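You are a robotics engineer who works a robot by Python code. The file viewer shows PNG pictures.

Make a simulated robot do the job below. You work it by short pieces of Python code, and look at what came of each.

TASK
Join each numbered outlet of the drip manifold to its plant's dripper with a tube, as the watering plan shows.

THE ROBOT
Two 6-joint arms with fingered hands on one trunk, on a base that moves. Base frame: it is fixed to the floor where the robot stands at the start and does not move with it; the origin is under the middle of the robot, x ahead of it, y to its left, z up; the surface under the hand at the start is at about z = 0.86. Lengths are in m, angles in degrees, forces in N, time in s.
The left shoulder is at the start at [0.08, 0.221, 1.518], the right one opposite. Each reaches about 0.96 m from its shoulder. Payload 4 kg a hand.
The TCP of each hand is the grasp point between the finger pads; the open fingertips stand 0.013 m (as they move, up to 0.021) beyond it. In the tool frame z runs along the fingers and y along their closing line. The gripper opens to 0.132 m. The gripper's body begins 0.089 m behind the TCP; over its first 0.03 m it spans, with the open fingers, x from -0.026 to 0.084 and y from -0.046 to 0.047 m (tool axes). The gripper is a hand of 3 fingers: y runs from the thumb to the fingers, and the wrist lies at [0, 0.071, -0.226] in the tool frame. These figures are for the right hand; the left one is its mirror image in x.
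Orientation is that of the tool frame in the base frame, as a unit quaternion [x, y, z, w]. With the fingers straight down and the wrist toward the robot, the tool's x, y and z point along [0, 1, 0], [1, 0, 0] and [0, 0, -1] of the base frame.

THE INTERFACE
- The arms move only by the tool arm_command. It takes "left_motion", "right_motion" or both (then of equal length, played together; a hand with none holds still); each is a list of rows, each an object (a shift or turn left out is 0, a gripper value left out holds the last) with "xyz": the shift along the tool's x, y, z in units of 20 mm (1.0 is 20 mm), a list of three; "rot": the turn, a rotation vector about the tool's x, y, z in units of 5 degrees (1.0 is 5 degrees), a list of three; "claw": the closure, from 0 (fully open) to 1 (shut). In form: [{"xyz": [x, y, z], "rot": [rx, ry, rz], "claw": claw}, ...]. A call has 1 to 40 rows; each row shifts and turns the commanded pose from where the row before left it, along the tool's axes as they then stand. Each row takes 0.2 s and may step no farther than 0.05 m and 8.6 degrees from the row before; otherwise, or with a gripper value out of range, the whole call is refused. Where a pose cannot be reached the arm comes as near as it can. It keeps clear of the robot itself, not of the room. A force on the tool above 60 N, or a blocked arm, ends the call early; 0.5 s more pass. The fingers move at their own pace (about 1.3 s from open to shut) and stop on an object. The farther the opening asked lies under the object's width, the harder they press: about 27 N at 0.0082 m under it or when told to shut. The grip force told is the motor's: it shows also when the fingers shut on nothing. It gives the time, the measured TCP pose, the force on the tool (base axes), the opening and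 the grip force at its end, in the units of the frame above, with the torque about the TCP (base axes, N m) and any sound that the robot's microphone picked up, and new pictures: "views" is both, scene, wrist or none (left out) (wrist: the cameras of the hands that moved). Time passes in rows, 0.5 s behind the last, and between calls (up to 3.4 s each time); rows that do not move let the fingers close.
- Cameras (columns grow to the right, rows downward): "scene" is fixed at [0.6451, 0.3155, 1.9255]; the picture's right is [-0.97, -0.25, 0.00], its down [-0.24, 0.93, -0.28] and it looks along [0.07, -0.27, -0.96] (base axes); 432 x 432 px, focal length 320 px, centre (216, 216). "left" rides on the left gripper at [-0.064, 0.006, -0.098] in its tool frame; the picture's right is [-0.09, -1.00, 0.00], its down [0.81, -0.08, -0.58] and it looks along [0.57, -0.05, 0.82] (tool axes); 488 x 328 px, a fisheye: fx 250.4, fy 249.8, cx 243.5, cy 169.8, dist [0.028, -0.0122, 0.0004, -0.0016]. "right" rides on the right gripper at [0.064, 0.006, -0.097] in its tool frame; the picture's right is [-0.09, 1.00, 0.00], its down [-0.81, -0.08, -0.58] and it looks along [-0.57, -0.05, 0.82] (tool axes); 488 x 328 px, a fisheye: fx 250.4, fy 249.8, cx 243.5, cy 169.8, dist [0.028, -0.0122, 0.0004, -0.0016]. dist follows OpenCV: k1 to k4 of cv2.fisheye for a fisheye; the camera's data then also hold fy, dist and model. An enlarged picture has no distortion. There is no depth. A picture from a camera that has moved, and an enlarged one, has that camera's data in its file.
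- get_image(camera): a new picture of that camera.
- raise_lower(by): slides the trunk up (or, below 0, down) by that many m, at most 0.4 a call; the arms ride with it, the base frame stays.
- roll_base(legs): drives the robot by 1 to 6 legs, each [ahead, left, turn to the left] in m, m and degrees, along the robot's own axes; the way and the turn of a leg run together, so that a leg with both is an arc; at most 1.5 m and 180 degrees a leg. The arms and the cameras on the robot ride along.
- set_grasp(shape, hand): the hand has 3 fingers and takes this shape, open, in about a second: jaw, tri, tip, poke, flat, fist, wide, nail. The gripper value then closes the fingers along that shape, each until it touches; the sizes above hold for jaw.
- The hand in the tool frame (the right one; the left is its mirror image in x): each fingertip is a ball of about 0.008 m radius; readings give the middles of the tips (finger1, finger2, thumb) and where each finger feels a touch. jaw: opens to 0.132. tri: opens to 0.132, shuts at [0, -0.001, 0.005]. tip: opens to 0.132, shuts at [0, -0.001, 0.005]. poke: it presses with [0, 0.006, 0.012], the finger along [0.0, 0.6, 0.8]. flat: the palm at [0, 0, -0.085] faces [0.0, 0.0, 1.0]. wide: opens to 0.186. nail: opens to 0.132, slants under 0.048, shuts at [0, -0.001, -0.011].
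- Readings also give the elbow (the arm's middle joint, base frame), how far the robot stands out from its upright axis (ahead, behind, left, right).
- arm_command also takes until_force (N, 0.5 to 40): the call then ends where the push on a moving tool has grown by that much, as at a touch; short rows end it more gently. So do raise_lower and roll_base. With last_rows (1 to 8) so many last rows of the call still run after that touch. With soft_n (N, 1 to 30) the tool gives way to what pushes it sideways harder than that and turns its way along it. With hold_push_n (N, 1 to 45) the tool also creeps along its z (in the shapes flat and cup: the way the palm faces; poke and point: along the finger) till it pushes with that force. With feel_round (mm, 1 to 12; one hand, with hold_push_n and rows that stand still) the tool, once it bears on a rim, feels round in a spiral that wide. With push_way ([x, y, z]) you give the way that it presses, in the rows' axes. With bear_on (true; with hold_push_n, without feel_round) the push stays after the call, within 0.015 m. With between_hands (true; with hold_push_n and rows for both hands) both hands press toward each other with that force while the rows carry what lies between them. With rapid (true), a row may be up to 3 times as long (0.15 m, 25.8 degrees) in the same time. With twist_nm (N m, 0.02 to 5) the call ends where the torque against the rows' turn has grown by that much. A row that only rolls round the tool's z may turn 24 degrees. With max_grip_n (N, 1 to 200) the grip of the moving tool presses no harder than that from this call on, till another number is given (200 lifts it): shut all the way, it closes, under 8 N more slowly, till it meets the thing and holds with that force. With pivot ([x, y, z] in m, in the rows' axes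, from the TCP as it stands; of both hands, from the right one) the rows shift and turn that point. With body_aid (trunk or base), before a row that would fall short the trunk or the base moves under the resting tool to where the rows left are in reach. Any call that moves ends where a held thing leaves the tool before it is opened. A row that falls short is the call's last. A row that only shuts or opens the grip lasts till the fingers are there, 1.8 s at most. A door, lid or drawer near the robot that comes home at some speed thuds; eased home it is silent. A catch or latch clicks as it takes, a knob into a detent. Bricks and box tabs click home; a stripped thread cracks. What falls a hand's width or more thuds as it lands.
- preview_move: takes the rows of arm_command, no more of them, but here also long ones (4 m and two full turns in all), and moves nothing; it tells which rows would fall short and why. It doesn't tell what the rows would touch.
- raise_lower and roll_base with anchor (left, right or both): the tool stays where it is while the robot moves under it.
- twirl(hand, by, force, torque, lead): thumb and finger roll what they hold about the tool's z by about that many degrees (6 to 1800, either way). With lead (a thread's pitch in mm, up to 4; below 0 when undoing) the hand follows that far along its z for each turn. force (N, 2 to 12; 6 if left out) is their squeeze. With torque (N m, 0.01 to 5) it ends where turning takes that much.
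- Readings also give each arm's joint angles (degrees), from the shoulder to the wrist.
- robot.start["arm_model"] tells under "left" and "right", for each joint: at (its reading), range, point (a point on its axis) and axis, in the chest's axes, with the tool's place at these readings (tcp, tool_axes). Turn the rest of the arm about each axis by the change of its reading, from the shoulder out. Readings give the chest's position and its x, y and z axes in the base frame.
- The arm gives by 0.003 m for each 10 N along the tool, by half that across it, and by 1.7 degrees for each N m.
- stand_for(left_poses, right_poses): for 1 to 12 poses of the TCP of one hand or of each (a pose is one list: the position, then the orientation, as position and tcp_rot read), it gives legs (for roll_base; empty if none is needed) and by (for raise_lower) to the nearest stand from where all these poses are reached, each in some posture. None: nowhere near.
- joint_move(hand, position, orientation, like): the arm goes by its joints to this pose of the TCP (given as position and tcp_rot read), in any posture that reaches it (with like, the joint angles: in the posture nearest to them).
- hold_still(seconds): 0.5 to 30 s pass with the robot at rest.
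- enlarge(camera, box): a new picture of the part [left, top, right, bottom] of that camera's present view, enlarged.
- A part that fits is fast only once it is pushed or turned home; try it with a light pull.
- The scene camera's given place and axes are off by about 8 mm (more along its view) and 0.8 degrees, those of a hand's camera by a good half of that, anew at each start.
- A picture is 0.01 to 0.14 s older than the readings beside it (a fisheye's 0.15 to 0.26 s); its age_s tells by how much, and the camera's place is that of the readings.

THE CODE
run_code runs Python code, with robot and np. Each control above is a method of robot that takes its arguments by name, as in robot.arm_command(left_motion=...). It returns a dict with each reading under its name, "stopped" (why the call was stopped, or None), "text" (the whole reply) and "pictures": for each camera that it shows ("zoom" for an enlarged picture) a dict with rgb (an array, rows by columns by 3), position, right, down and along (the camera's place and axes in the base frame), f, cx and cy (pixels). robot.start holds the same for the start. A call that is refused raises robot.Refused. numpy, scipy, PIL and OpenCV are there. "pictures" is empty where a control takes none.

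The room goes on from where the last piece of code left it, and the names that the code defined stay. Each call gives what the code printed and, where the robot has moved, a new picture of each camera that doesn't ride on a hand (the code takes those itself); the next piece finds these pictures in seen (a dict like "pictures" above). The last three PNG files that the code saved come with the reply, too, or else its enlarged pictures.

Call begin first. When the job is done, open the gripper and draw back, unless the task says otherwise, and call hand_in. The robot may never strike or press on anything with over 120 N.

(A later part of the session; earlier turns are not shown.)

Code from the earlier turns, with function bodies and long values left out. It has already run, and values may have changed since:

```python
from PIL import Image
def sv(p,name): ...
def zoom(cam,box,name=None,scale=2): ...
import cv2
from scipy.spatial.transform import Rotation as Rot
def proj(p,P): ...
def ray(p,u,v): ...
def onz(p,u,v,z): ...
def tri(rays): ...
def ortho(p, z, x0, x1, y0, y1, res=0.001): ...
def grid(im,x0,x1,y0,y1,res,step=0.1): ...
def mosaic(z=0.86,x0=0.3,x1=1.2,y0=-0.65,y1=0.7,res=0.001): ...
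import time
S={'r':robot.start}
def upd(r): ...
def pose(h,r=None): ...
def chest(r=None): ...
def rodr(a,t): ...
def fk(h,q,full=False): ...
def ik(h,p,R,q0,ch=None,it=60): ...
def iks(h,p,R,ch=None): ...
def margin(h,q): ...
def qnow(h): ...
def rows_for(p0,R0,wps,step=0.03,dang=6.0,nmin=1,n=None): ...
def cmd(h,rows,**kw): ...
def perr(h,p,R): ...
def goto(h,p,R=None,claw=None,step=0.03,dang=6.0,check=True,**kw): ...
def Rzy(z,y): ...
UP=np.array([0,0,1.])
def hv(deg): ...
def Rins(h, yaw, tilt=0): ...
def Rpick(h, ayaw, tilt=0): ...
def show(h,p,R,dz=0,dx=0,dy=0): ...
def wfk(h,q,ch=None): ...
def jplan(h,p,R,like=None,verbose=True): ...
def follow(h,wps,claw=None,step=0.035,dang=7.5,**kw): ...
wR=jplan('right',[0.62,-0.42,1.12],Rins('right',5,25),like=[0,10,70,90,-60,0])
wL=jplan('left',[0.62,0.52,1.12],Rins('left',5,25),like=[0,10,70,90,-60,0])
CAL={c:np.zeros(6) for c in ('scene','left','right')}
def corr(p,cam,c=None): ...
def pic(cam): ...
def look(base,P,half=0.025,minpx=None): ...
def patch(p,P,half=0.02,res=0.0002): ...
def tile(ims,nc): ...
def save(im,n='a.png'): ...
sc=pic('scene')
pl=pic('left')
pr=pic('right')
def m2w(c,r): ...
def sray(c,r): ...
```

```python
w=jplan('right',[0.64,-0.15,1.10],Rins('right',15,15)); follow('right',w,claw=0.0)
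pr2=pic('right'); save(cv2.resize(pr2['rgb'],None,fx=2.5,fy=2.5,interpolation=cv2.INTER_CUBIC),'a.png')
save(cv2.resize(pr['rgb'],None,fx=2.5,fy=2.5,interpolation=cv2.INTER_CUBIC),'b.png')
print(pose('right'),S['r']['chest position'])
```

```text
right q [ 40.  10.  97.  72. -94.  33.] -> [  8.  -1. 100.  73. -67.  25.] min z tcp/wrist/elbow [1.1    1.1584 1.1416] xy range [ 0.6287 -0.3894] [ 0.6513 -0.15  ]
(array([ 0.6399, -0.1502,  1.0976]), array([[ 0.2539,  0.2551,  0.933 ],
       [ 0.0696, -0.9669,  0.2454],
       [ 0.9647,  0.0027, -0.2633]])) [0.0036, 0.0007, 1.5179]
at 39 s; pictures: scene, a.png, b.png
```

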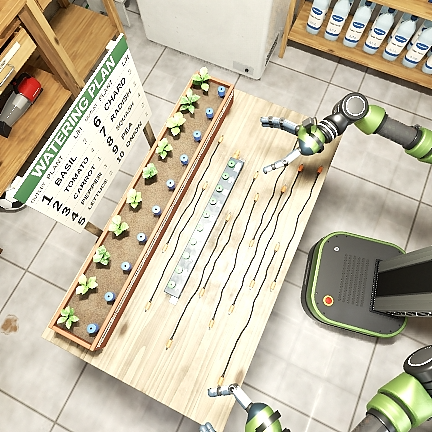

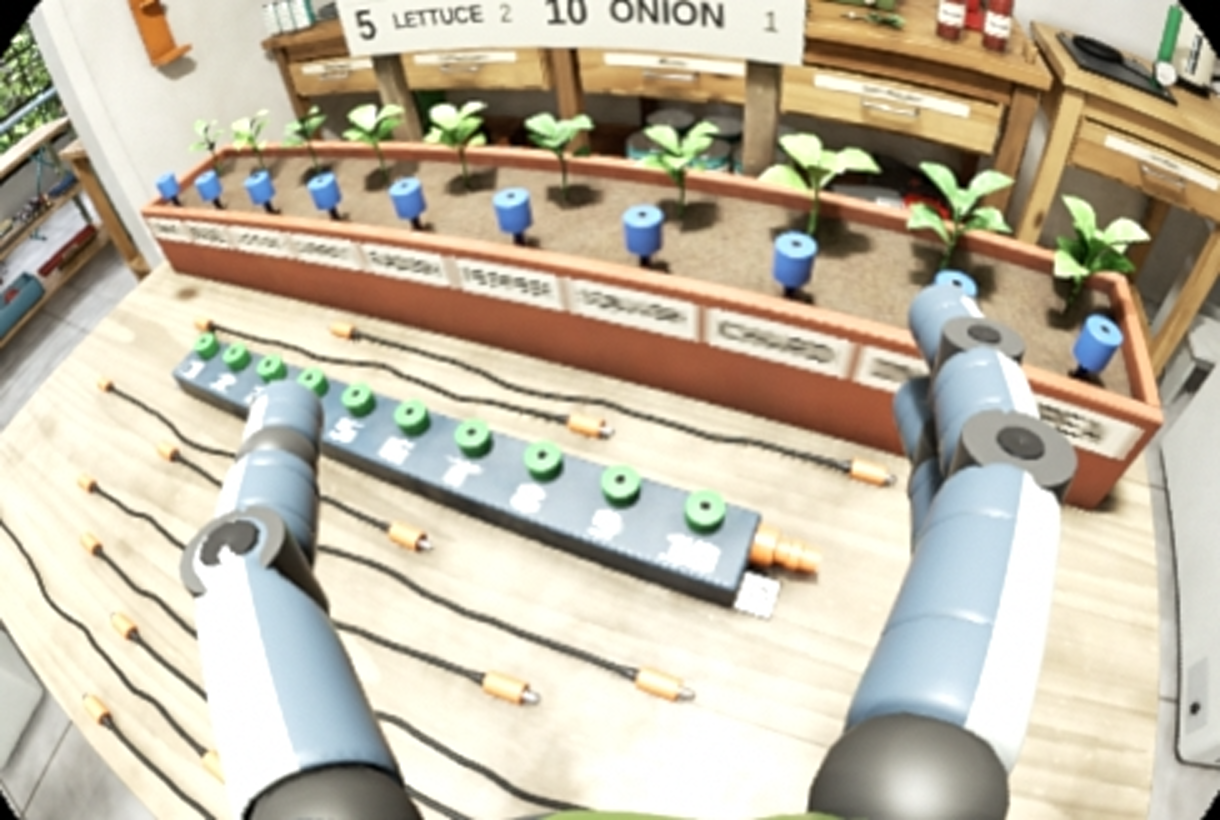

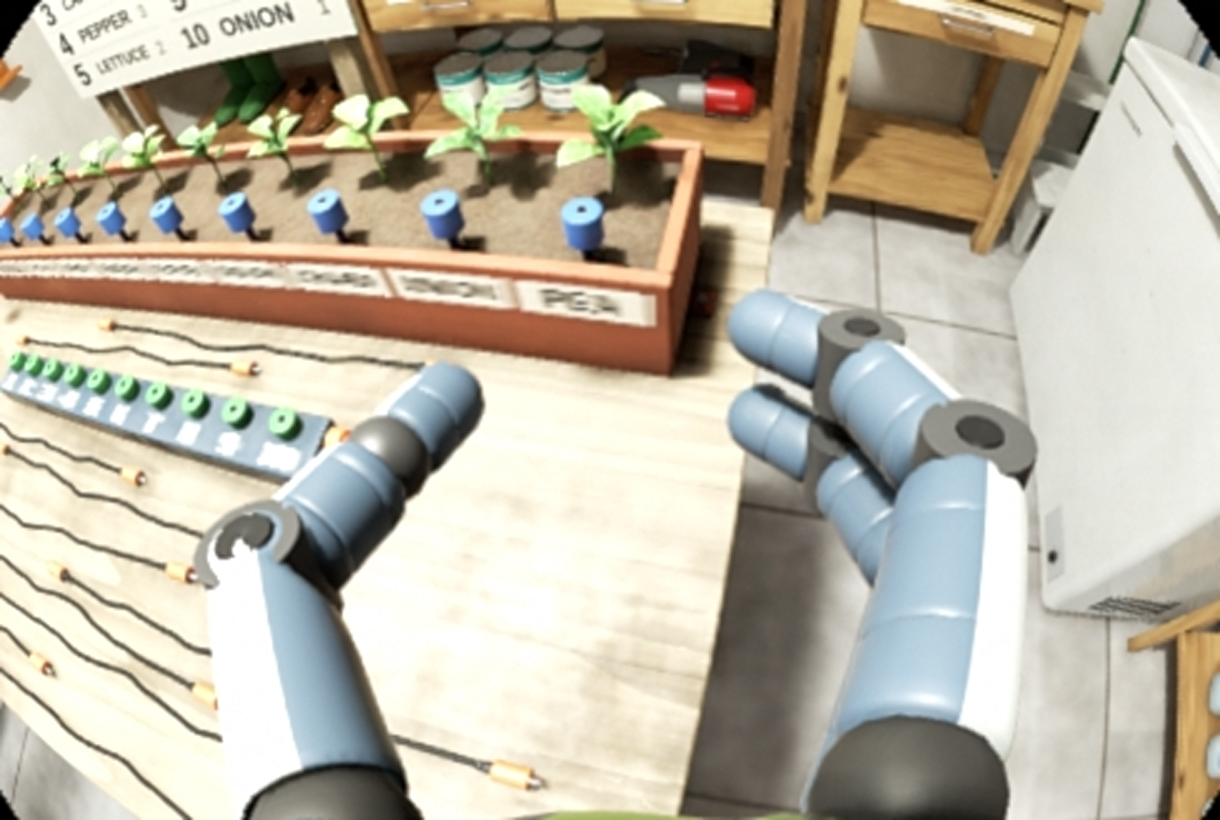

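```python
def rr(p,u,v,s=2.5): return ray(p,(u+.5)/s-.5,(v+.5)/s-.5)
o10=tri([rr(pr2,705,506),rr(pr,283,419)]); o6=tri([rr(pr2,411,413),rr(pr,126,383)])
d10=tri([rr(pr2,1103,327),rr(pr,582,208)]); d8=tri([rr(pr2,794,243),rr(pr,323,199)]); d6=tri([rr(pr2,511,197),rr(pr,162,205)])
print(o10,o6,d10,d8,d6,sep='\n')
ZO,ZD=(o10[0][2]+o6[0][2])/2,(d10[0][2]+d8[0][2])/2
PT={}
for k in range(1,11):
    PT['o%d'%k]=o10[0]+(o6[0]-o10[0])*(10-k)/4; PT['o%d'%k][2]=ZO
    PT['d%d'%k]=d10[0]+(d6[0]-d10[0])*(10-k)/4; PT['d%d'%k][2]=ZD
ims=[]
for n in ['o%d'%k for k in range(1,11)]+['d%d'%k for k in range(1,11)]:
    z=look(pr2,PT[n]); ims.append(patch(z,PT[n],0.025))
save(tile(ims,5))
```

```text
(array([ 0.7505, -0.1592,  0.8918]), [0.0005285861435034696, 0.0005285861435037088])
(array([0.7897, 0.0422, 0.8886]), [0.0002392780248268649, 0.00023927802482690442])
(array([ 0.8434, -0.3792,  0.9809]), [0.0007227876345684353, 0.0007227876345684621])
(array([ 0.8778, -0.1923,  0.9805]), [0.0008175177852329953, 0.0008175177852329013])
(array([ 0.9131, -0.0056,  0.9797]), [0.0006851651535547791, 0.0006851651535550071])
at 39 s; pictures: a.png
```

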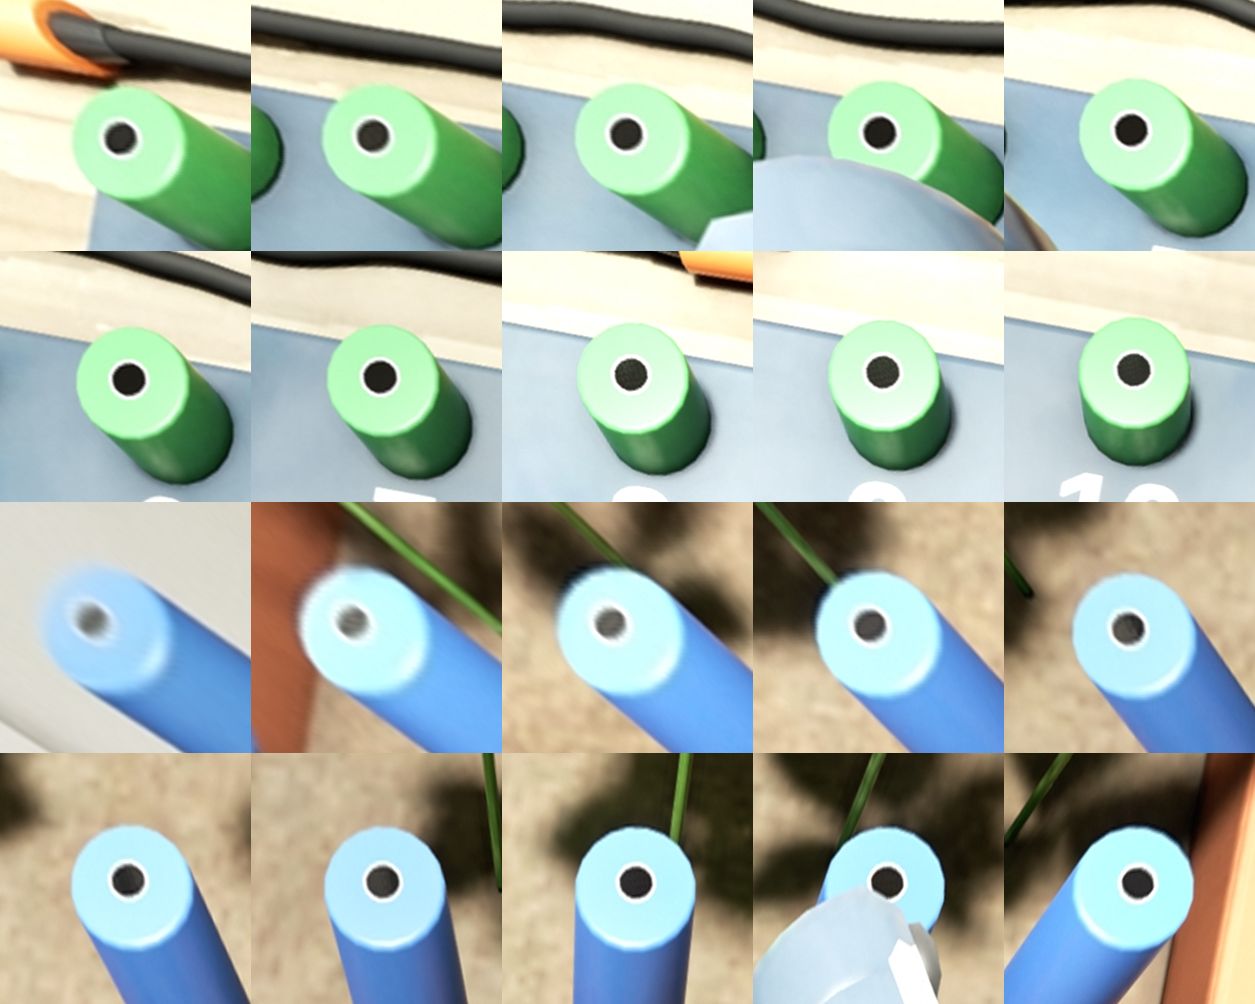

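```python
def findhole(z,P,half=0.02,res=0.0002):
    im=patch(z,P,half,res); g=im.astype(np.float32)[...,1]
    n=51; yy,xx=np.mgrid[:n,:n]-25; rad=np.hypot(xx,yy)*res
    t=np.clip((rad-0.0027)/0.0006,0,1).astype(np.float32)
    m=cv2.matchTemplate(g,t,cv2.TM_CCOEFF_NORMED); _,sc_,_,loc=cv2.minMaxLoc(m)
    c,r=loc[0]+25,loc[1]+25
    sub=g[r-25:r+26,c-25:c+26]; lo=np.median(sub[rad<0.0018]); hi=np.median(sub[(rad>0.004)&(rad<0.005)])
    if hi-lo<35: return None
    wgt=np.clip((hi-sub)/(hi-lo)*2-0.5,0,1)*(rad<0.0042)
    cc=c+(wgt*xx).sum()/wgt.sum(); rc=r+(wgt*yy).sum()/wgt.sum()
    X=np.array([P[0]+half-rc*res,P[1]+half-cc*res,P[2]])
    return X,sc_,im
OBS=[]
def observe(cam,names=None,minsc=0.86,maxd=0.6,half=0.02,tag=None):
    b=pic(cam); got=[]
    for n in names or PT:
        P=PT[n]; d=np.linalg.norm(P-b['position'])
        if cam!='scene' and (d>maxd or (b['position'][2]-P[2])/d<0.35): continue
        if cam!='scene' and (P-b['position'])@b['along']/d<0.6: continue
        z=look(b,P,half+0.005)
        if z is None: continue
        f=findhole(z,P,half)
        if f is None or f[1]<minsc: continue
        OBS.append(dict(cam=cam,n=n,raw=z['raw'],uv=proj(z,f[0]),t=S['r']['time'],tag=tag)); got.append((n,round(f[1],2)))
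    return got
print(observe('right'))
print(observe('left'))
print(observe('scene',half=0.04))
for p,R in [([0.70,0.0,1.08],Rins('right',25,20)),([0.72,-0.1,1.08],Rins('right',45,35)),([0.72,-0.25,1.06],Rins('right',0,10))]:
    try: w=jplan('right',p,R)
    except Exception as e: print(e); continue
    follow('right',w); robot.hold_still(seconds=0.5); print(observe('right'))
```

```text
[('o2', 0.98), ('o3', 0.98), ('o4', 0.97), ('d4', 0.98), ('o5', 0.97), ('d5', 0.98), ('o6', 0.97), ('d6', 0.98), ('o7', 0.97), ('d7', 0.97), ('o8', 0.96), ('d8', 0.98), ('o9', 0.96), ('d9', 0.98), ('o10', 0.96), ('d10', 0.98)]
[('d1', 0.98), ('d2', 0.95)]
[('d1', 0.95), ('d2', 0.95), ('d3', 0.94), ('d4', 0.94), ('d5', 0.94), ('d6', 0.94), ('o7', 0.92), ('d7', 0.95), ('o8', 0.93), ('d8', 0.97), ('o9', 0.94), ('d9', 0.96), ('o10', 0.96), ('d10', 0.96)]
right q [  8.  -2. 101.  73. -67.  25.] -> [ -8.  13.  83.  69. -62.  28.] min z tcp/wrist/elbow [1.08   1.155  1.1442] xy range [ 0.6555 -0.1241] [0.7 0. ]
[('o1', 0.98), ('o2', 0.98), ('o3', 0.97), ('d3', 0.99), ('o4', 0.97), ('d4', 0.99), ('o5', 0.96), ('d5', 0.98), ('o6', 0.96), ('d6', 0.98), ('o7', 0.95), ('d7', 0.98), ('o8', 0.95), ('d8', 0.99)]
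right q [ -8.  12.  84.  69. -62.  29.] -> [  6.  30.  66.  65. -99.  26.] min z tcp/wrist/elbow [1.0743 1.1624 1.1631] xy range [ 0.7044 -0.1   ] [ 0.7221 -0.0046]
[('o1', 0.98), ('o2', 0.98), ('o3', 0.98), ('o4', 0.97), ('o5', 0.96), ('d5', 0.98), ('o6', 0.96), ('d6', 0.97), ('o7', 0.97), ('d7', 0.97), ('o8', 0.95), ('d8', 0.97), ('d9', 0.98), ('o10', 0.93)]
right q [  6.  29.  68.  64. -99.  27.] -> [ 14.   8.  79.  82. -54.   9.] min z tcp/wrist/elbow [1.06   1.0992 1.1519] xy range [ 0.72 -0.25] [ 0.7387 -0.1074]
[('o3', 0.98), ('o4', 0.99), ('o5', 0.98), ('o6', 0.97), ('d6', 0.98), ('d7', 0.97), ('d8', 0.96), ('o9', 0.93), ('d9', 0.96), ('o10', 0.94)]
at 47 s; pictures: scene, 181_zoom.png, 182_zoom.png, 183_zoom.png
```

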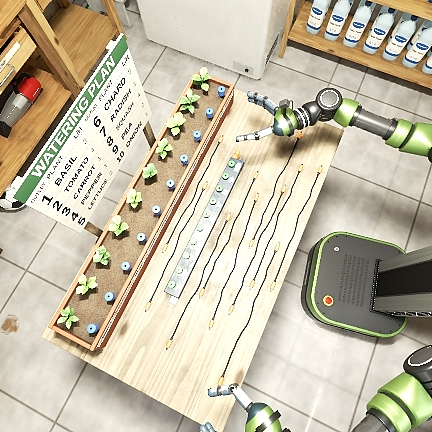

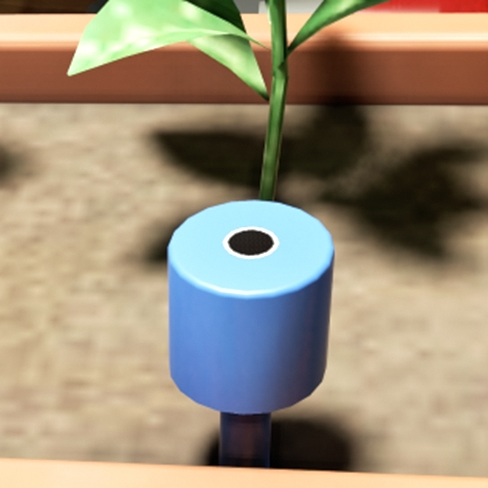

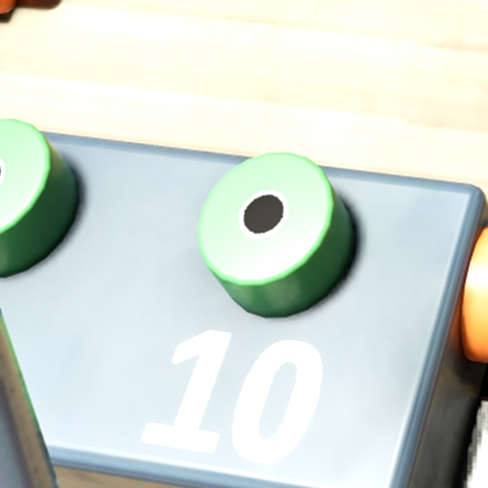

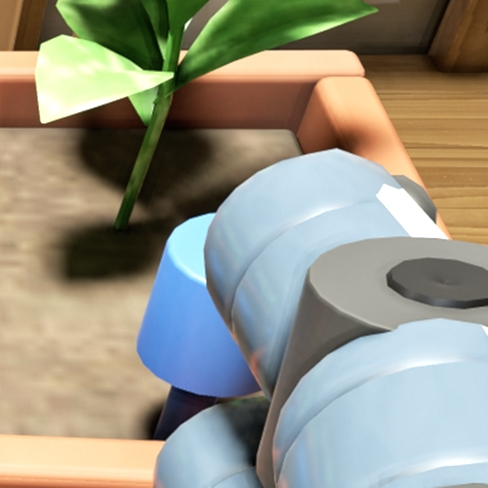

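```python
def tryv(h,p,R,like=None):
    try: w=jplan(h,p,R,like)
    except Exception as e: print(e); return
    if min(x[0][2] for x in w)<1.0: print('too low'); return
    follow(h,w); upd(robot.hold_still(seconds=0.5)); print(len(observe(h)))
tryv('right',[0.70,-0.1,1.08],Rins('right',10,45))
tryv('right',[0.72,0.0,1.05],Rzy([0.3,0.0,-1],hv(-130)))
tryv('right',[0.74,0.12,1.04],Rpick('right',70))
tryv('right',[0.74,0.0,1.06],Rpick('right',55,20))
tryv('right',[0.62,-0.42,1.12],Rins('right',5,25),like=[40,10,97,72,-94,33])
tryv('left',[0.70,0.32,1.10],Rins('left',-5,15))
tryv('left',[0.74,0.15,1.08],Rins('left',-25,20))
tryv('left',[0.76,0.28,1.08],Rins('left',-40,35))
tryv('left',[0.72,0.05,1.07],Rins('left',-15,40))
tryv('left',[0.72,0.0,1.05],Rzy([0.3,0.0,-1],hv(125)))
tryv('left',[0.70,-0.1,1.04],Rpick('left',-85))
tryv('left',[0.62,0.52,1.12],Rins('left',5,25),like=[47,16,88,70,-90,32])
save(pic('left')['rgb'])
```

```text
right q [ 14.   8.  80.  82. -54.  10.] -> [ -3.  16.  92.  47. -75.  67.] min z tcp/wrist/elbow [1.0639 1.1104 1.1528] xy range [ 0.7    -0.2345] [ 0.7249 -0.1   ]
15
right q [ -3.  16.  93.  47. -75.  67.] -> [-17.  30.  74.  22. -56. 137.] min z tcp/wrist/elbow [1.0492 1.2438 1.1697] xy range [ 0.702  -0.0985] [0.72 0.  ]
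3
no ik
right q [-17.  29.  75.  21. -56. 137.] -> [ -19.   36.   66.  -24.  -65. -115.] min z tcp/wrist/elbow [1.0549 1.2571 1.2093] xy range [ 0.7265 -0.047 ] [0.8357 0.0602]
10
right q [ -19.   35.   68.  -24.  -66. -116.] -> [ 40.  11.  94.  71. -93.  32.] min z tcp/wrist/elbow [1.0629 1.2154 1.1586] xy range [ 0.62 -0.42] [ 0.7638 -0.007 ]
7
left q [ 47.  16.  88.  71. -90.  32.] -> [ 25.  11.  86.  76. -72.  21.] min z tcp/wrist/elbow [1.1    1.1583 1.1569] xy range [0.6395 0.32  ] [0.7    0.4901]
5
left q [ 25.  10.  87.  76. -73.  21.] -> [  9.  20.  73.  74. -77.  20.] min z tcp/wrist/elbow [1.08   1.1571 1.1603] xy range [0.7153 0.15  ] [0.74   0.2801]
8
left q [ 10.  19.  74.  74. -78.  20.] -> [  22.   46.   38.   62. -103.   11.] min z tcp/wrist/elbow [1.0682 1.1601 1.1846] xy range [0.7475 0.1622] [0.7672 0.28  ]
3
left q [  22.   43.   43.   62. -104.   13.] -> [ -7.  18.  85.  51. -69.  58.] min z tcp/wrist/elbow [1.0522 1.2062 1.1742] xy range [0.72 0.05] [0.7687 0.2576]
9
left q [ -6.  18.  86.  51. -70.  59.] -> [-17.  30.  73.  25. -58. 131.] min z tcp/wrist/elbow [1.0462 1.2198 1.1741] xy range [0.7197 0.    ] [0.7224 0.0508]
3
left q [-17.  29.  75.  24. -59. 132.] -> [ -31.   46.   47.  -25.  -61. -138.] min z tcp/wrist/elbow [1.0396 1.2575 1.2107] xy range [ 0.7    -0.1735] [0.8299 0.017 ]
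5
left q [ -31.   45.   49.  -25.  -62. -139.] -> [ 47.  17.  87.  70. -90.  31.] min z tcp/wrist/elbow [1.0339 1.2153 1.1703] xy range [ 0.62   -0.0909] [0.791 0.52 ]
1
at 123 s; pictures: scene, a.png
```

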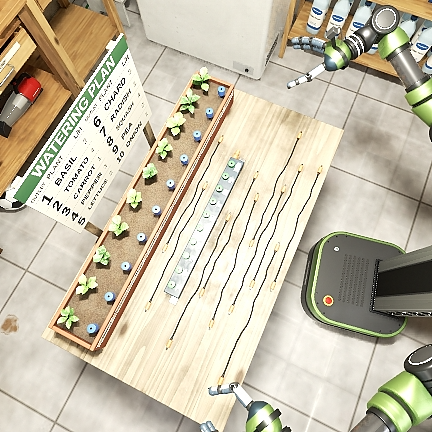

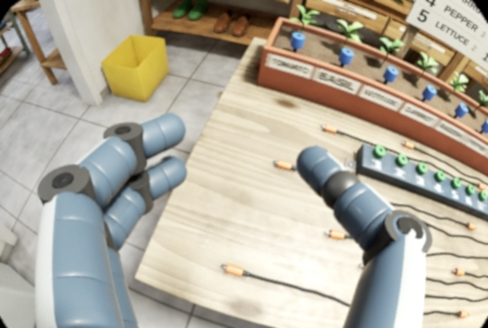

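```python
from scipy.optimize import least_squares
def bundle(obs,perpose=True):
    names=sorted(PT); cams=['scene','left','right']
    ts=sorted({(o['cam'],o['t']) for o in obs if o['cam']!='scene'})
    x0=np.r_[np.concatenate([CAL[c] for c in cams]),np.concatenate([PT[n] for n in names]),np.zeros(6*len(ts))]
    def res(x,ret=False):
        out=[];e=[]
        for o in obs:
            c=x[6*cams.index(o['cam']):][:6]
            if o['cam']!='scene': c=c+x[78+6*ts.index((o['cam'],o['t'])):][:6]
            raw=o['raw']; R=o.setdefault('R',Rot.from_matrix(np.stack([raw['right'],raw['down'],raw['along']],1)).as_matrix())
            P=x[18+3*names.index(o['n']):][:3]; d=R.T@(P-raw['position'])-c[:3]
            th=np.linalg.norm(c[3:]); d=(rodr(c[3:]/th,-th)@d) if th>0 else d
            m=np.array([(o['uv'][0]-raw['cx'])/raw['f'],(o['uv'][1]-raw['cy'])/raw['f'],1]); m/=np.linalg.norm(m)
            cr=np.cross(m,d); e.append(np.linalg.norm(cr)); out.append(cr/(0.00015+0.0003*np.linalg.norm(d)))
        if ret: return np.array(e)
        pri=np.r_[x[:3]/0.01,x[3:6]/0.015,x[6:9]/0.005,x[9:12]/0.008,x[12:15]/0.005,x[15:18]/0.008]
        pp=(x[78:].reshape(-1,6)/np.array([4e-4]*3+[2e-3]*3)).ravel()
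        return np.r_[np.concatenate(out),pri,pp]
    s=least_squares(res,x0,loss='soft_l1',x_scale=1e-3,max_nfev=25)
    for i,c in enumerate(cams): CAL[c]=s.x[6*i:6*i+6]; print(c,CAL[c][:3]*1000,np.degrees(CAL[c][3:]))
    for i,n in enumerate(names): PT[n]=s.x[18+3*i:][:3].copy()
    e=res(s.x,True); print('err mm mean/max',e.mean()*1e3,e.max()*1e3)
    pp=s.x[78:].reshape(-1,6); print('pose dev mm',pp[:,:3].std(0)*1e3,'deg',np.degrees(pp[:,3:].std(0)))
    return e
t=time.time(); e=bundle(OBS); print(time.time()-t,len(OBS))
for k in range(1,11): print(k,PT['o%d'%k],PT['d%d'%k])
```

```text
scene [-15.2059   0.6086   2.1736] [-0.0774 -0.818  -0.1358]
left [-5.9899 -5.7059 10.2031] [-0.0916 -0.1185  0.2672]
right [ 0.6457 -1.2014 -2.48  ] [-0.0556 -0.0158 -0.02  ]
err mm mean/max 1.6140313639938293 47.309994762749625
pose dev mm [4.9859 2.5712 1.4236] deg [0.1162 0.1402 0.0771]
84.66363668441772 139
1 [0.8307 0.2914 0.8917] [0.9951 0.4638 0.9834]
2 [0.8226 0.2432 0.8898] [0.978  0.3694 0.9829]
3 [0.8118 0.1895 0.8926] [0.9611 0.2751 0.9821]
4 [0.8023 0.1389 0.8928] [0.9444 0.181  0.9814]
5 [0.7931 0.0887 0.893 ] [0.9269 0.0868 0.9811]
6 [0.784  0.0387 0.8928] [ 0.9094 -0.0074  0.9811]
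7 [ 0.7748 -0.0114  0.8928] [ 0.8923 -0.1014  0.9809]
8 [ 0.7657 -0.0615  0.8928] [ 0.8744 -0.1954  0.9814]
9 [ 0.7567 -0.1113  0.8927] [ 0.8569 -0.289   0.9818]
10 [ 0.7473 -0.1616  0.893 ] [ 0.8394 -0.3823  0.9821]
at 123 s; pictures: none, as the robot has not moved
```

```python
print([(o['cam'][0],o['t'],o['n'],round(x*1e3,1)) for o,x in zip(OBS,e) if x>0.001])
def bundle(obs,sp=4e-4,sr=2e-3):
    names=sorted(PT); cams=['scene','left','right']
    ts=sorted({(o['cam'],o['t']) for o in obs if o['cam']!='scene'})
    ci=np.array([cams.index(o['cam']) for o in obs]); ni=np.array([names.index(o['n']) for o in obs])
    ti=np.array([ts.index((o['cam'],o['t'])) if o['cam']!='scene' else len(ts) for o in obs])
    Rs=np.array([Rot.from_matrix(np.stack([o['raw'][k] for k in('right','down','along')],1)).as_matrix() for o in obs]); ps=np.array([o['raw']['position'] for o in obs])
    M=np.array([[(o['uv'][0]-o['raw']['cx'])/o['raw']['f'],(o['uv'][1]-o['raw']['cy'])/o['raw']['f'],1] for o in obs]); M/=np.linalg.norm(M,axis=1)[:,None]
    n0=18+3*len(names)
    x0=np.r_[np.zeros(18),np.concatenate([PT[n] for n in names]),np.zeros(6*len(ts))]
    def res(x,ret=False):
        pp=np.vstack([x[n0:].reshape(-1,6),np.zeros(6)]); c=x[:18].reshape(3,6)[ci]+pp[ti]
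        d=np.einsum('nji,nj->ni',Rs,x[18:n0].reshape(-1,3)[ni]-ps)-c[:,:3]
        d=Rot.from_rotvec(-c[:,3:]).apply(d); cr=np.cross(M,d)
        if ret: return np.linalg.norm(cr,axis=1)
        w=cr/(0.00012+0.0003*np.linalg.norm(d,axis=1))[:,None]; nn=np.linalg.norm(w,axis=1)[:,None]+1e-9
        w=w/nn*np.sqrt(9*np.log1p(nn**2/9))
        pri=np.r_[x[:3]/0.01,x[3:6]/0.015,x[6:9]/0.005,x[9:12]/0.008,x[12:15]/0.005,x[15:18]/0.008]
        return np.r_[w.ravel(),pri,(pp[:-1]/np.array([sp]*3+[sr]*3)).ravel()]
    s=least_squares(res,x0,x_scale=1e-3,max_nfev=100)
    for i,c in enumerate(cams): CAL[c]=s.x[6*i:6*i+6]; print(c,CAL[c][:3]*1000,np.degrees(CAL[c][3:]))
    for i,n in enumerate(names): PT[n]=s.x[18+3*i:][:3].copy()
    e=res(s.x,True); print('err mm median/max',np.median(e)*1e3,e.max()*1e3)
    pp=s.x[n0:].reshape(-1,6); print('pose dev mm',pp[:,:3].std(0)*1e3,'deg',np.degrees(pp[:,3:].std(0)))
    return e
e=bundle(OBS)
print([(o['cam'][0],o['t'],o['n'],round(x*1e3,1)) for o,x in zip(OBS,e) if x>0.001])
for k in range(1,11): print(k,PT['o%d'%k],PT['d%d'%k])
```

```text
[('s', 38.5, 'd6', np.float64(1.4)), ('s', 38.5, 'o7', np.float64(47.3)), ('s', 38.5, 'd7', np.float64(2.3)), ('s', 38.5, 'o8', np.float64(46.5)), ('s', 38.5, 'd8', np.float64(2.5)), ('s', 38.5, 'o9', np.float64(45.1)), ('s', 38.5, 'd9', np.float64(3.1)), ('s', 38.5, 'o10', np.float64(44.4)), ('s', 38.5, 'd10', np.float64(3.6)), ('l', 82.5, 'o1', np.float64(3.2))]
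scene [-9.8117 -4.2577 16.4225] [-0.0769 -0.6721 -0.321 ]
left [-0.1444 -1.7169  4.6331] [-0.1316  0.316   0.2687]
right [  1.1709   0.5213 -11.6347] [-0.2665 -0.0833 -0.1204]
err mm median/max 0.05883326336312571 48.047091971743576
pose dev mm [0.1546 0.1687 0.3831] deg [0.0652 0.0631 0.0364]
[('s', 38.5, 'o7', np.float64(48.0)), ('s', 38.5, 'o8', np.float64(47.4)), ('s', 38.5, 'o9', np.float64(46.8)), ('s', 38.5, 'o10', np.float64(46.0))]
1 [0.8183 0.28   0.9049] [0.9807 0.4516 0.992 ]
2 [0.8093 0.2303 0.9053] [0.9644 0.359  0.9915]
3 [0.8006 0.1812 0.9051] [0.9479 0.2665 0.9912]
4 [0.7917 0.1321 0.905 ] [0.9314 0.1741 0.9911]
5 [0.7829 0.0829 0.9051] [0.9148 0.0816 0.991 ]
6 [0.7741 0.0337 0.905 ] [ 0.8982 -0.011   0.9909]
7 [ 0.7653 -0.0156  0.905 ] [ 0.8817 -0.1035  0.9909]
8 [ 0.7565 -0.0648  0.9049] [ 0.8651 -0.1961  0.9909]
9 [ 0.7476 -0.114   0.905 ] [ 0.8485 -0.2887  0.991 ]
10 [ 0.7388 -0.1633  0.9049] [ 0.832  -0.3811  0.9907]
at 123 s; pictures: none, as the robot has not moved
```

```python
OBS=[o for o,x in zip(OBS,e) if x<0.003]
print(observe('scene',half=0.012,minsc=0.8))
e=bundle(OBS); OBS=[o for o,x in zip(OBS,e) if x<0.002]
for k in (1,5,10): print(k,PT['o%d'%k],PT['d%d'%k])
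ims=[]
for h in ('left','right'):
    r=cmd(h,[{'claw':0.85}]); r=upd(robot.hold_still(seconds=0.5)); b=pic(h); p,R=pose(h); z=look(b,p,0.04)
    im=z['rgb'].astype(np.uint8).copy()
    for t in r[h+'_fingertips']:
        P=p+R@np.array(t); d=P-z['position']; d/=np.linalg.norm(d); a=np.cross(d,UP); a/=np.linalg.norm(a); b2=np.cross(d,a)
        c=np.array([P+0.008*(a*np.cos(w)+b2*np.sin(w)) for w in np.linspace(0,2*np.pi,40)])
        cv2.polylines(im,[np.round(proj(z,c)).astype(np.int32)],True,(255,0,0),1)
    ims.append(im)
save(tile(ims,2))
```

```text
[('o1', 0.95), ('d1', 0.96), ('d2', 0.97), ('d3', 0.96), ('d4', 0.96), ('d5', 0.96), ('o6', 0.95), ('d6', 0.96), ('o7', 0.96), ('d7', 0.97), ('o8', 0.98), ('d8', 0.97), ('o9', 0.97), ('d9', 0.98), ('o10', 0.96), ('d10', 0.98)]
scene [-1.9552 -0.1425 18.0025] [ 0.1374 -1.1448 -0.17  ]
left [-0.1449 -1.7601  4.63  ] [-0.1431  0.3096  0.2624]
right [  1.1751   0.5045 -11.6195] [-0.2746 -0.0859 -0.1126]
err mm median/max 0.0561615646525534 0.2857602985671326
pose dev mm [0.1552 0.1719 0.3856] deg [0.0652 0.0644 0.0364]
1 [0.8183 0.2799 0.9049] [0.9809 0.4517 0.9917]
5 [0.7829 0.0829 0.9051] [0.9148 0.0816 0.9909]
10 [ 0.7387 -0.1633  0.9049] [ 0.8319 -0.3811  0.9907]
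at 128 s; pictures: scene, a.png
```

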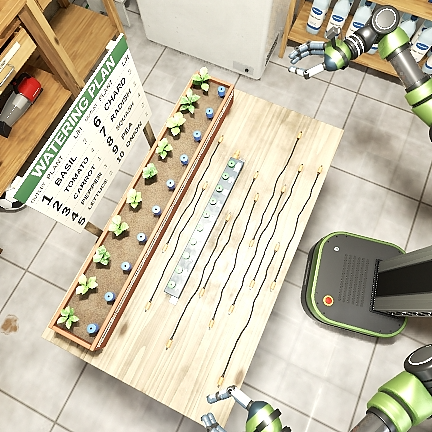

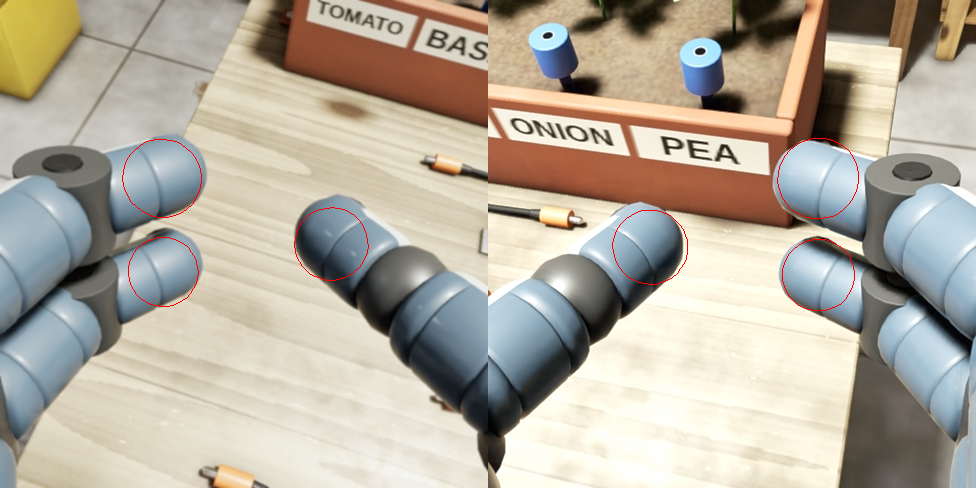

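```python
import pickle
pickle.dump((CAL,PT),open('cal.pkl','wb'))
U=PT['o1']-PT['o10']; U[2]=0; U/=np.linalg.norm(U); V=np.cross(U,UP); O=(PT['o1']+PT['o10'])/2; O[2]=0
YU=np.degrees(np.arctan2(U[1],U[0])); YV=YU-90; print(YU,YV,O)
def uv_(P): d=np.asarray(P)-O; return np.array([d@U,d@V,d[2]])
def W(u,v,z): return O+u*U+v*V+z*UP
ZP=0.866
def omask(im):
    im=im.astype(np.float32); r,g,b=im[...,0],im[...,1],im[...,2]
    return ((r-b)/(r+1)>0.42)&(r>120)&((r-g)/(r+1)>0.12)
def plugscene(P,half=0.035,res=0.0002,b=None):
    b=b or pic('scene'); z=look(b,P,half+0.005); im=patch(z,P,half,res)
    m=omask(im).astype(np.uint8); m=cv2.morphologyEx(m,cv2.MORPH_OPEN,np.ones((3,3))); m2=cv2.morphologyEx(m,cv2.MORPH_CLOSE,np.ones((25,25)))
    n,lab,st,ce=cv2.connectedComponentsWithStats(m2)
    c=[i for i in range(1,n) if 2000<st[i,4]<14000]
    if not c: return None,None,im
    i=min(c,key=lambda i:np.linalg.norm(ce[i]-half/res)); pts=np.argwhere(lab==i)[:,::-1].astype(np.int32)
    hull=cv2.convexHull(pts); M=cv2.moments(hull); cc,rc=M['m10']/M['m00'],M['m01']/M['m00']
    ang=0.5*np.arctan2(2*M['mu11'],M['mu20']-M['mu02']); d=np.array([np.cos(ang),np.sin(ang)])
    g=im.astype(np.float32).mean(-1)
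    def dark(s): return np.mean([cv2.getRectSubPix(g,(9,9),(float(cc+s*t*d[0]/res),float(rc+s*t*d[1]/res))).mean() for t in (0.025,0.028,0.031)])
    if dark(1)<dark(-1): d=-d
    X=np.array([P[0]+half-rc*res,P[1]+half-cc*res,P[2]]); yaw=np.degrees(np.arctan2(-d[0],-d[1]))
    im=im.copy(); cv2.polylines(im,[hull],True,(255,0,0),1); cv2.line(im,(int(cc),int(rc)),(int(cc+d[0]*130),int(rc+d[1]*130)),(0,0,255),1)
    return X,yaw,im
sc=pic('scene'); sc0=dict(sc['raw'])
pix=[((533,340),(976,421)),((338,342),(782,411)),((246,440),(690,520)),((422,498),(866,578)),((335,552),(785,598)),((395,603),(841,686)),((619,618),(1066,702)),((488,650),(934,729)),((184,621),(629,705)),((499,717),(946,798))]
TUBE=[];ims=[]
for ends in pix:
    t=[]
    for c,r in ends:
        u,v=proj(sc0,m2w(c,r)); P=onz(sc,u,v,ZP); X,yaw,im=plugscene(P,b=sc); ims.append(cv2.resize(im,(250,250))); t.append((X,yaw))
    TUBE.append(t); print([(uv_(x[0])[:2],round(x[1],1)) for x in t if x[0] is not None])
save(tile(ims,5))
```

```text
79.82688382185701 -10.17311617814299 [0.7785 0.0583 0.    ]
[(array([0.1277, 0.0801]), np.float64(80.1)), (array([-0.3115,  0.0813]), np.float64(-98.3))]
[(array([-0.1239,  0.0552]), np.float64(-97.4))]
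[]
[(array([-0.2337, -0.0907]), np.float64(-98.9))]
[(array([-0.1594, -0.1248]), np.float64(-95.5))]
[(array([-0.2271, -0.1985]), np.float64(-100.3))]
[(array([-0.0058, -0.173 ]), np.float64(79.9)), (array([-0.4449, -0.1732]), np.float64(-100.4))]
[(array([-0.3248, -0.223 ]), np.float64(-99.6))]
[]
[(array([ 0.0914, -0.2891]), np.float64(80.0)), (array([-0.3479, -0.2873]), np.float64(-101.7))]
at 128 s; pictures: a.png
```

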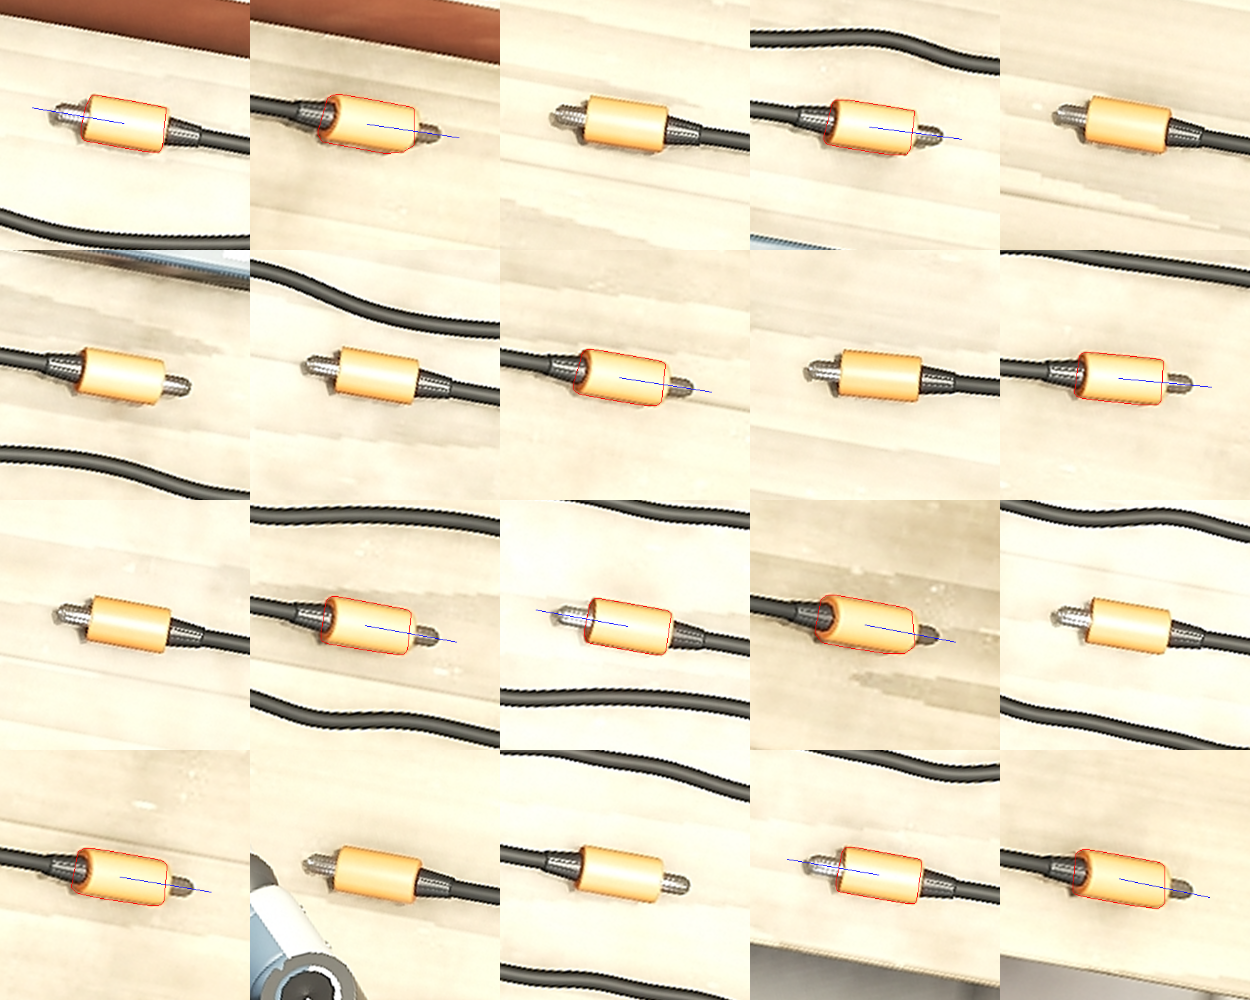

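```python
def planeview(p,P0,e1,e2,a0,a1,b0,b1,res=0.0002,step=0.01):
    A,B=np.meshgrid(np.arange(a0,a1,res),np.arange(b0,b1,res)); P=P0+A[...,None]*e1+B[...,None]*e2
    uv=proj(p,P).astype(np.float32); im=cv2.remap(p['rgb'].astype(np.uint8),uv[...,0],uv[...,1],cv2.INTER_CUBIC)
    if step:
        for a in np.arange(np.ceil(a0/step)*step,a1,step):
            for b in np.arange(np.ceil(b0/step)*step,b1,step):
                cv2.circle(im,(int(round((a-a0)/res)),int(round((b-b0)/res))),1,(255,0,0),-1)
            cv2.putText(im,'%d'%round(a*1000),(int((a-a0)/res)-10,12),0,0.35,(255,0,0),1)
        for b in np.arange(np.ceil(b0/step)*step,b1,step): cv2.putText(im,'%d'%round(b*1000),(0,int((b-b0)/res)+4),0,0.35,(255,0,0),1)
    return im
p,R=pose('left'); sc=pic('scene')
b=pic('right'); p,R=pose('right'); z=look(sc,p-0.08*R[:,2],0.19)
save(planeview(z,p,R[:,1],-R[:,2],-0.12,0.16,-0.03,0.3,0.0004,0.02),'a.png')
save(planeview(b,p+0.012*R[:,0],R[:,1],-R[:,2],-0.09,0.09,-0.02,0.09,0.0002),'b.png')
# planter / manifold profile from scene + right hand camera
z=look(sc,W(0.3,0.08,0.88),0.13)
save(planeview(z,W(0,0,0.86),-U,-V,-0.45,-0.18,-0.17,0.06,0.0003),'c.png')
```

```text
at 128 s; pictures: a.png, b.png, c.png
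```

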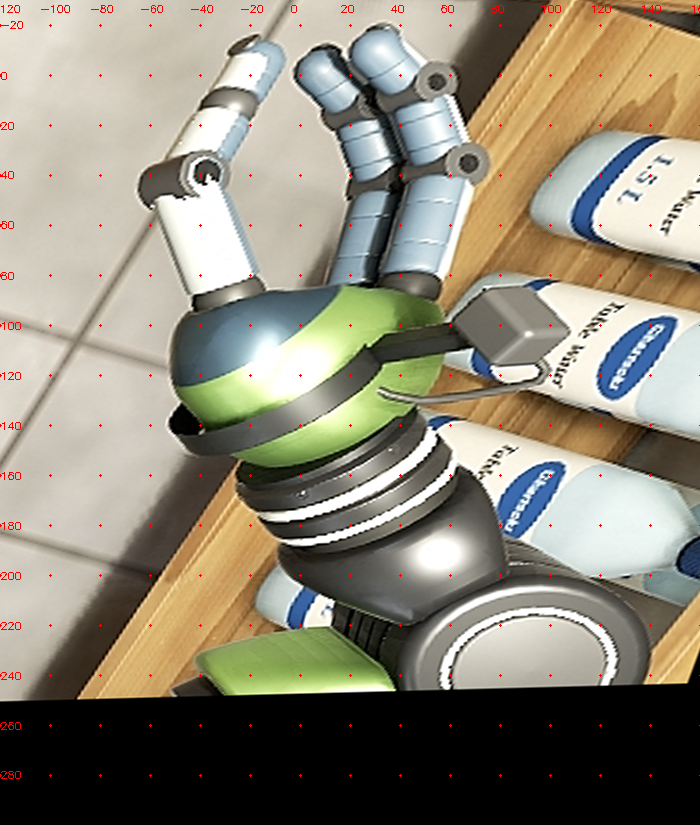

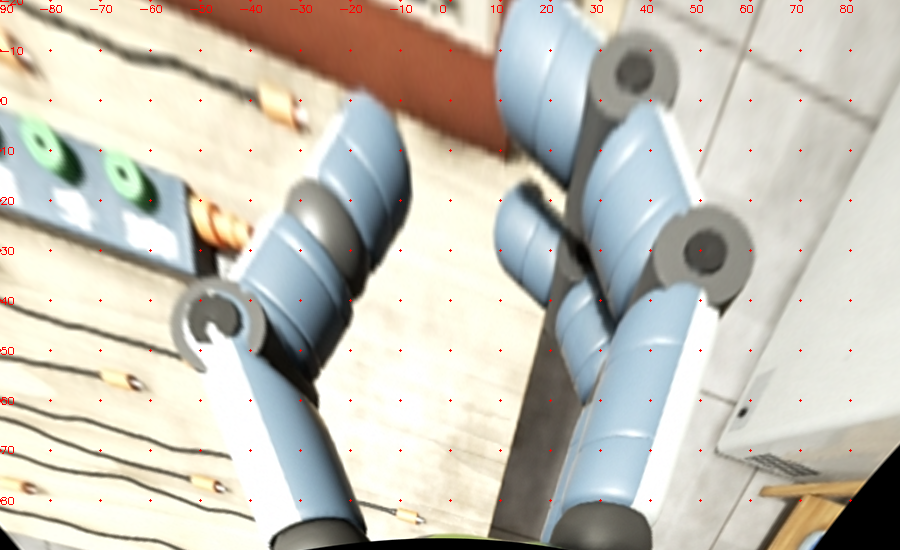

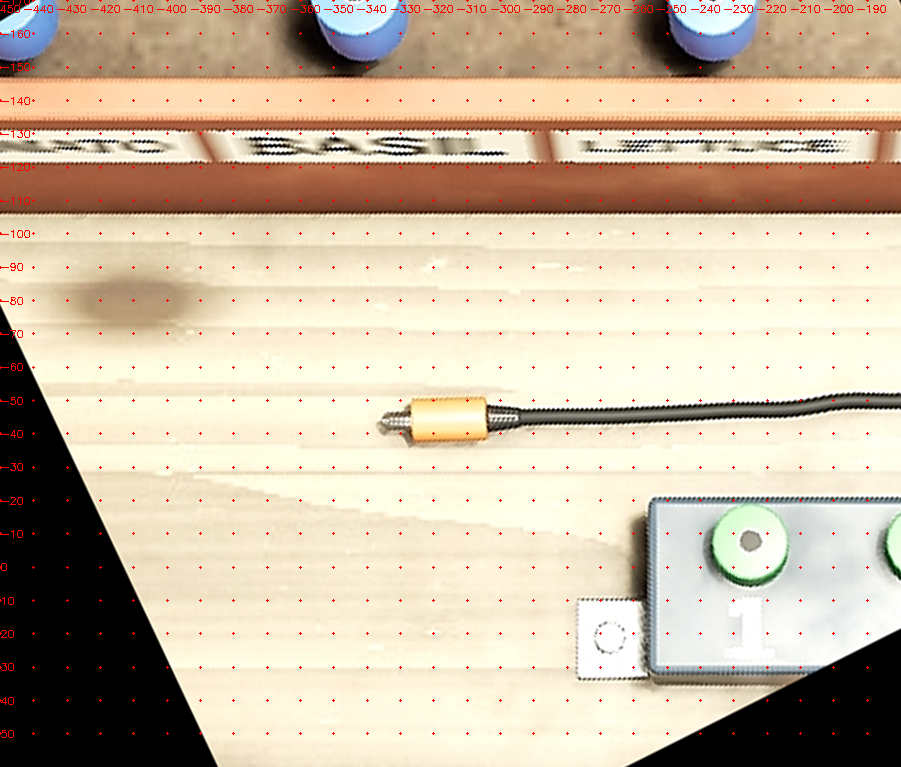

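```python
BOX={'table':([-0.56,-0.32,0.80],[0.54,0.29,0.86]),'manifold':([-0.30,-0.036,0.86],[0.256,0.016,0.905]),'planter':([-0.485,0.106,0.86],[0.485,0.275,0.955]),
     'plants':([-0.48,0.175,0.95],[0.48,0.28,1.075]),'sign':([-0.3,0.31,0.9],[0.3,0.45,1.6])}
for k in range(1,11):
    c=uv_(PT['d%d'%k]); BOX['d%d'%k]=([c[0]-0.011,c[1]-0.011,0.95],[c[0]+0.011,c[1]+0.011,0.991])
def spheres(h,q,ch=None,gap=0.02):
    cp,cR=ch or chest(); p,R,pts,axs=fk(h,q,True); p=cR@p+cp; R=cR@R; pts=pts@cR.T+cp; axs=axs@cR.T
    off=np.array([0.003,0,-0.004]); p=p+off; pts=pts+off
    return handsph(h,p,R,gap)+[('wrist',pts[4]+s*0.025*axs[4],0.055) for s in(-1,1)]+[('fore',pts[2]+(pts[4]-pts[2])*t,0.06) for t in (0.25,0.5,0.75)]+[('elbow',pts[2]+s*0.03*axs[2],0.07) for s in (-1,1)]
def handsph(h,p,R,gap=0.02):
    sx=1 if h=='right' else -1; g=gap/2-0.01
    L=[('tip',[0,-0.018-g,0.004],0.008),('thumb',[0,-0.031-g*.8,-0.017],0.01),('thumb',[0,-0.044-g*.55,-0.038],0.012),('thumb',[0,-0.035-g*.3,-0.065],0.012)]
    for x in(-0.012,0.012): L+=[('tip',[x,0.018+g,0.005],0.008),('fing',[x,0.036+g*.9,-0.006],0.01),('fing',[x,0.05+g*.55,-0.035],0.011),('fing',[x,0.042+g*.3,-0.062],0.011)]
    L+=[('palm',[0,y,-0.115],0.031) for y in(-0.02,0.02)]+[('cam',[sx*0.072,0.006,-0.103],0.02),('flange',[0,0.022,-0.168],0.042)]
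    return [(n,p+R@np.array(c),r) for n,c,r in L]
def clear(sph,skip=()):
    C=np.array([s[1] for s in sph])-O; C=np.stack([C@U,C@V,C[:,2]],1); rad=np.array([s[2] for s in sph]); best=(9,None,None)
    for n,(lo,hi) in BOX.items():
        d=np.linalg.norm(np.maximum(np.maximum(np.array(lo)-C,C-np.array(hi)),0),axis=1)-rad
        for i,s in enumerate(sph):
            if (s[0],n) in skip or s[0] in skip or n in skip: d[i]=9
        i=d.argmin()
        if d[i]<best[0]: best=(round(float(d[i]),4),sph[i][0],n)
    return best
CH0=np.array([0.005,0.0,1.5186])
def chat(u,v,dz,hd=None):
    hd=YV if hd is None else hd; Rz=Rot.from_euler('z',hd,degrees=True).as_matrix()
    return W(u,v,0)+Rz@CH0+UP*dz, Rz@Rot.from_euler('y',0.0039).as_matrix()
def basenow():
    x,y,hd=S['r']['robot x, y, heading']; c=uv_([x,y,0]); return c[0],c[1],S['r']['chest position'][2]-1.5186,hd
QPICK=[-25,35,50,-30,-55,-120]; QINS=[0,15,70,80,-55,5]
def stand(h,poses,seeds,us,vs,dzs,top=3,armonly=('tip','fing','thumb','palm','cam','flange')):
    out=[]
    for u in us:
        for v in vs:
            for dz in dzs:
                ch=chat(u,v,dz); sc_=99;qs=[]
                for (p,R),sd in zip(poses,seeds):
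                    q,e=ik(h,p,R,sd,ch,it=25)
                    if e>1e-3: sc_=-1;break
                    cl=clear(spheres(h,q,ch),armonly)[0]
                    sc_=min(sc_,margin(h,q),abs(q[4]),(q[2]-10)*0.8,cl*1000+10); qs.append(np.round(q))
                if sc_>0: out.append((round(sc_,1),round(u,3),round(v,3),dz,qs))
    out.sort(key=lambda x:-x[0]); return out[:top]
print(basenow())
pk=(W(0.31,0.044,0.873),Rpick('right',80,8))
print(clear(handsph('right',*pk,0.024),[('tip','table'),('fing','table')]))
t=time.time()
for o in stand('right',[pk],[QPICK],np.arange(0.0,0.5,0.08),[-0.62,-0.7],[0.05,-0.05,-0.15],6): print(o)
print(time.time()-t)
for yaw in (0,20,40):
  print('outlet yaw',yaw)
  for o in stand('right',[(W(0,0,0.925),Rins('right',YV+yaw,10))],[QINS],np.arange(-0.3,0.4,0.08),[-0.62,-0.7,-0.78],[0.05,-0.05,-0.15,-0.25],3): print(o)
```

```text
(np.float64(-0.19560481469739724), np.float64(-0.7553439067707122), -9.999999999998899e-05, -0.1)
(0.0049, 'thumb', 'planter')
(32.8, np.float64(0.16), -0.62, -0.15, [array([ -33.,   40.,   54.,  -18.,  -58., -139.])])
(29.2, np.float64(0.24), -0.62, -0.05, [array([ -27.,   34.,   48.,  -16.,  -44., -143.])])
(23.6, np.float64(0.24), -0.62, -0.15, [array([ -27.,   32.,   68.,  -13.,  -62., -148.])])
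(np.float64(22.1), np.float64(0.24), -0.7, -0.15, [array([ -24.,   49.,   38.,  -12.,  -48., -149.])])
(17.5, np.float64(0.32), -0.62, -0.05, [array([ -19.,   27.,   60.,   -9.,  -47., -154.])])
(14.8, np.float64(0.32), -0.62, -0.15, [array([ -19.,   27.,   77.,   -7.,  -64., -157.])])
0.29189348220825195
outlet yaw 0
(34.2, np.float64(0.1), -0.78, -0.25, [array([ -6.,  16.,  88.,  60., -40.,  39.])])
(33.5, np.float64(0.1), -0.7, -0.25, [array([ -7.,   4., 104.,  55., -41.,  44.])])
(33.4, np.float64(0.18), -0.7, -0.25, [array([  4.,   4., 104.,  64., -51.,  37.])])
outlet yaw 20
(np.float64(32.3), np.float64(-0.06), -0.7, -0.05, [array([-18.,  18.,  50., 102., -44., -17.])])
(32.0, np.float64(-0.14), -0.78, -0.25, [array([-23.,  29.,  68.,  69., -40.,  27.])])
(32.0, np.float64(-0.06), -0.78, -0.25, [array([-15.,  25.,  75.,  71., -48.,  27.])])
outlet yaw 40
(32.0, np.float64(-0.3), -0.62, -0.25, [array([-38.,  23.,  77.,  69., -46.,  29.])])
(31.8, np.float64(-0.14), -0.62, -0.05, [array([-21.,  16.,  54.,  94., -58., -13.])])
(31.5, np.float64(-0.06), -0.62, -0.05, [array([-11.,  12.,  60.,  89., -68., -10.])])
at 128 s; pictures: none, as the robot has not moved
```

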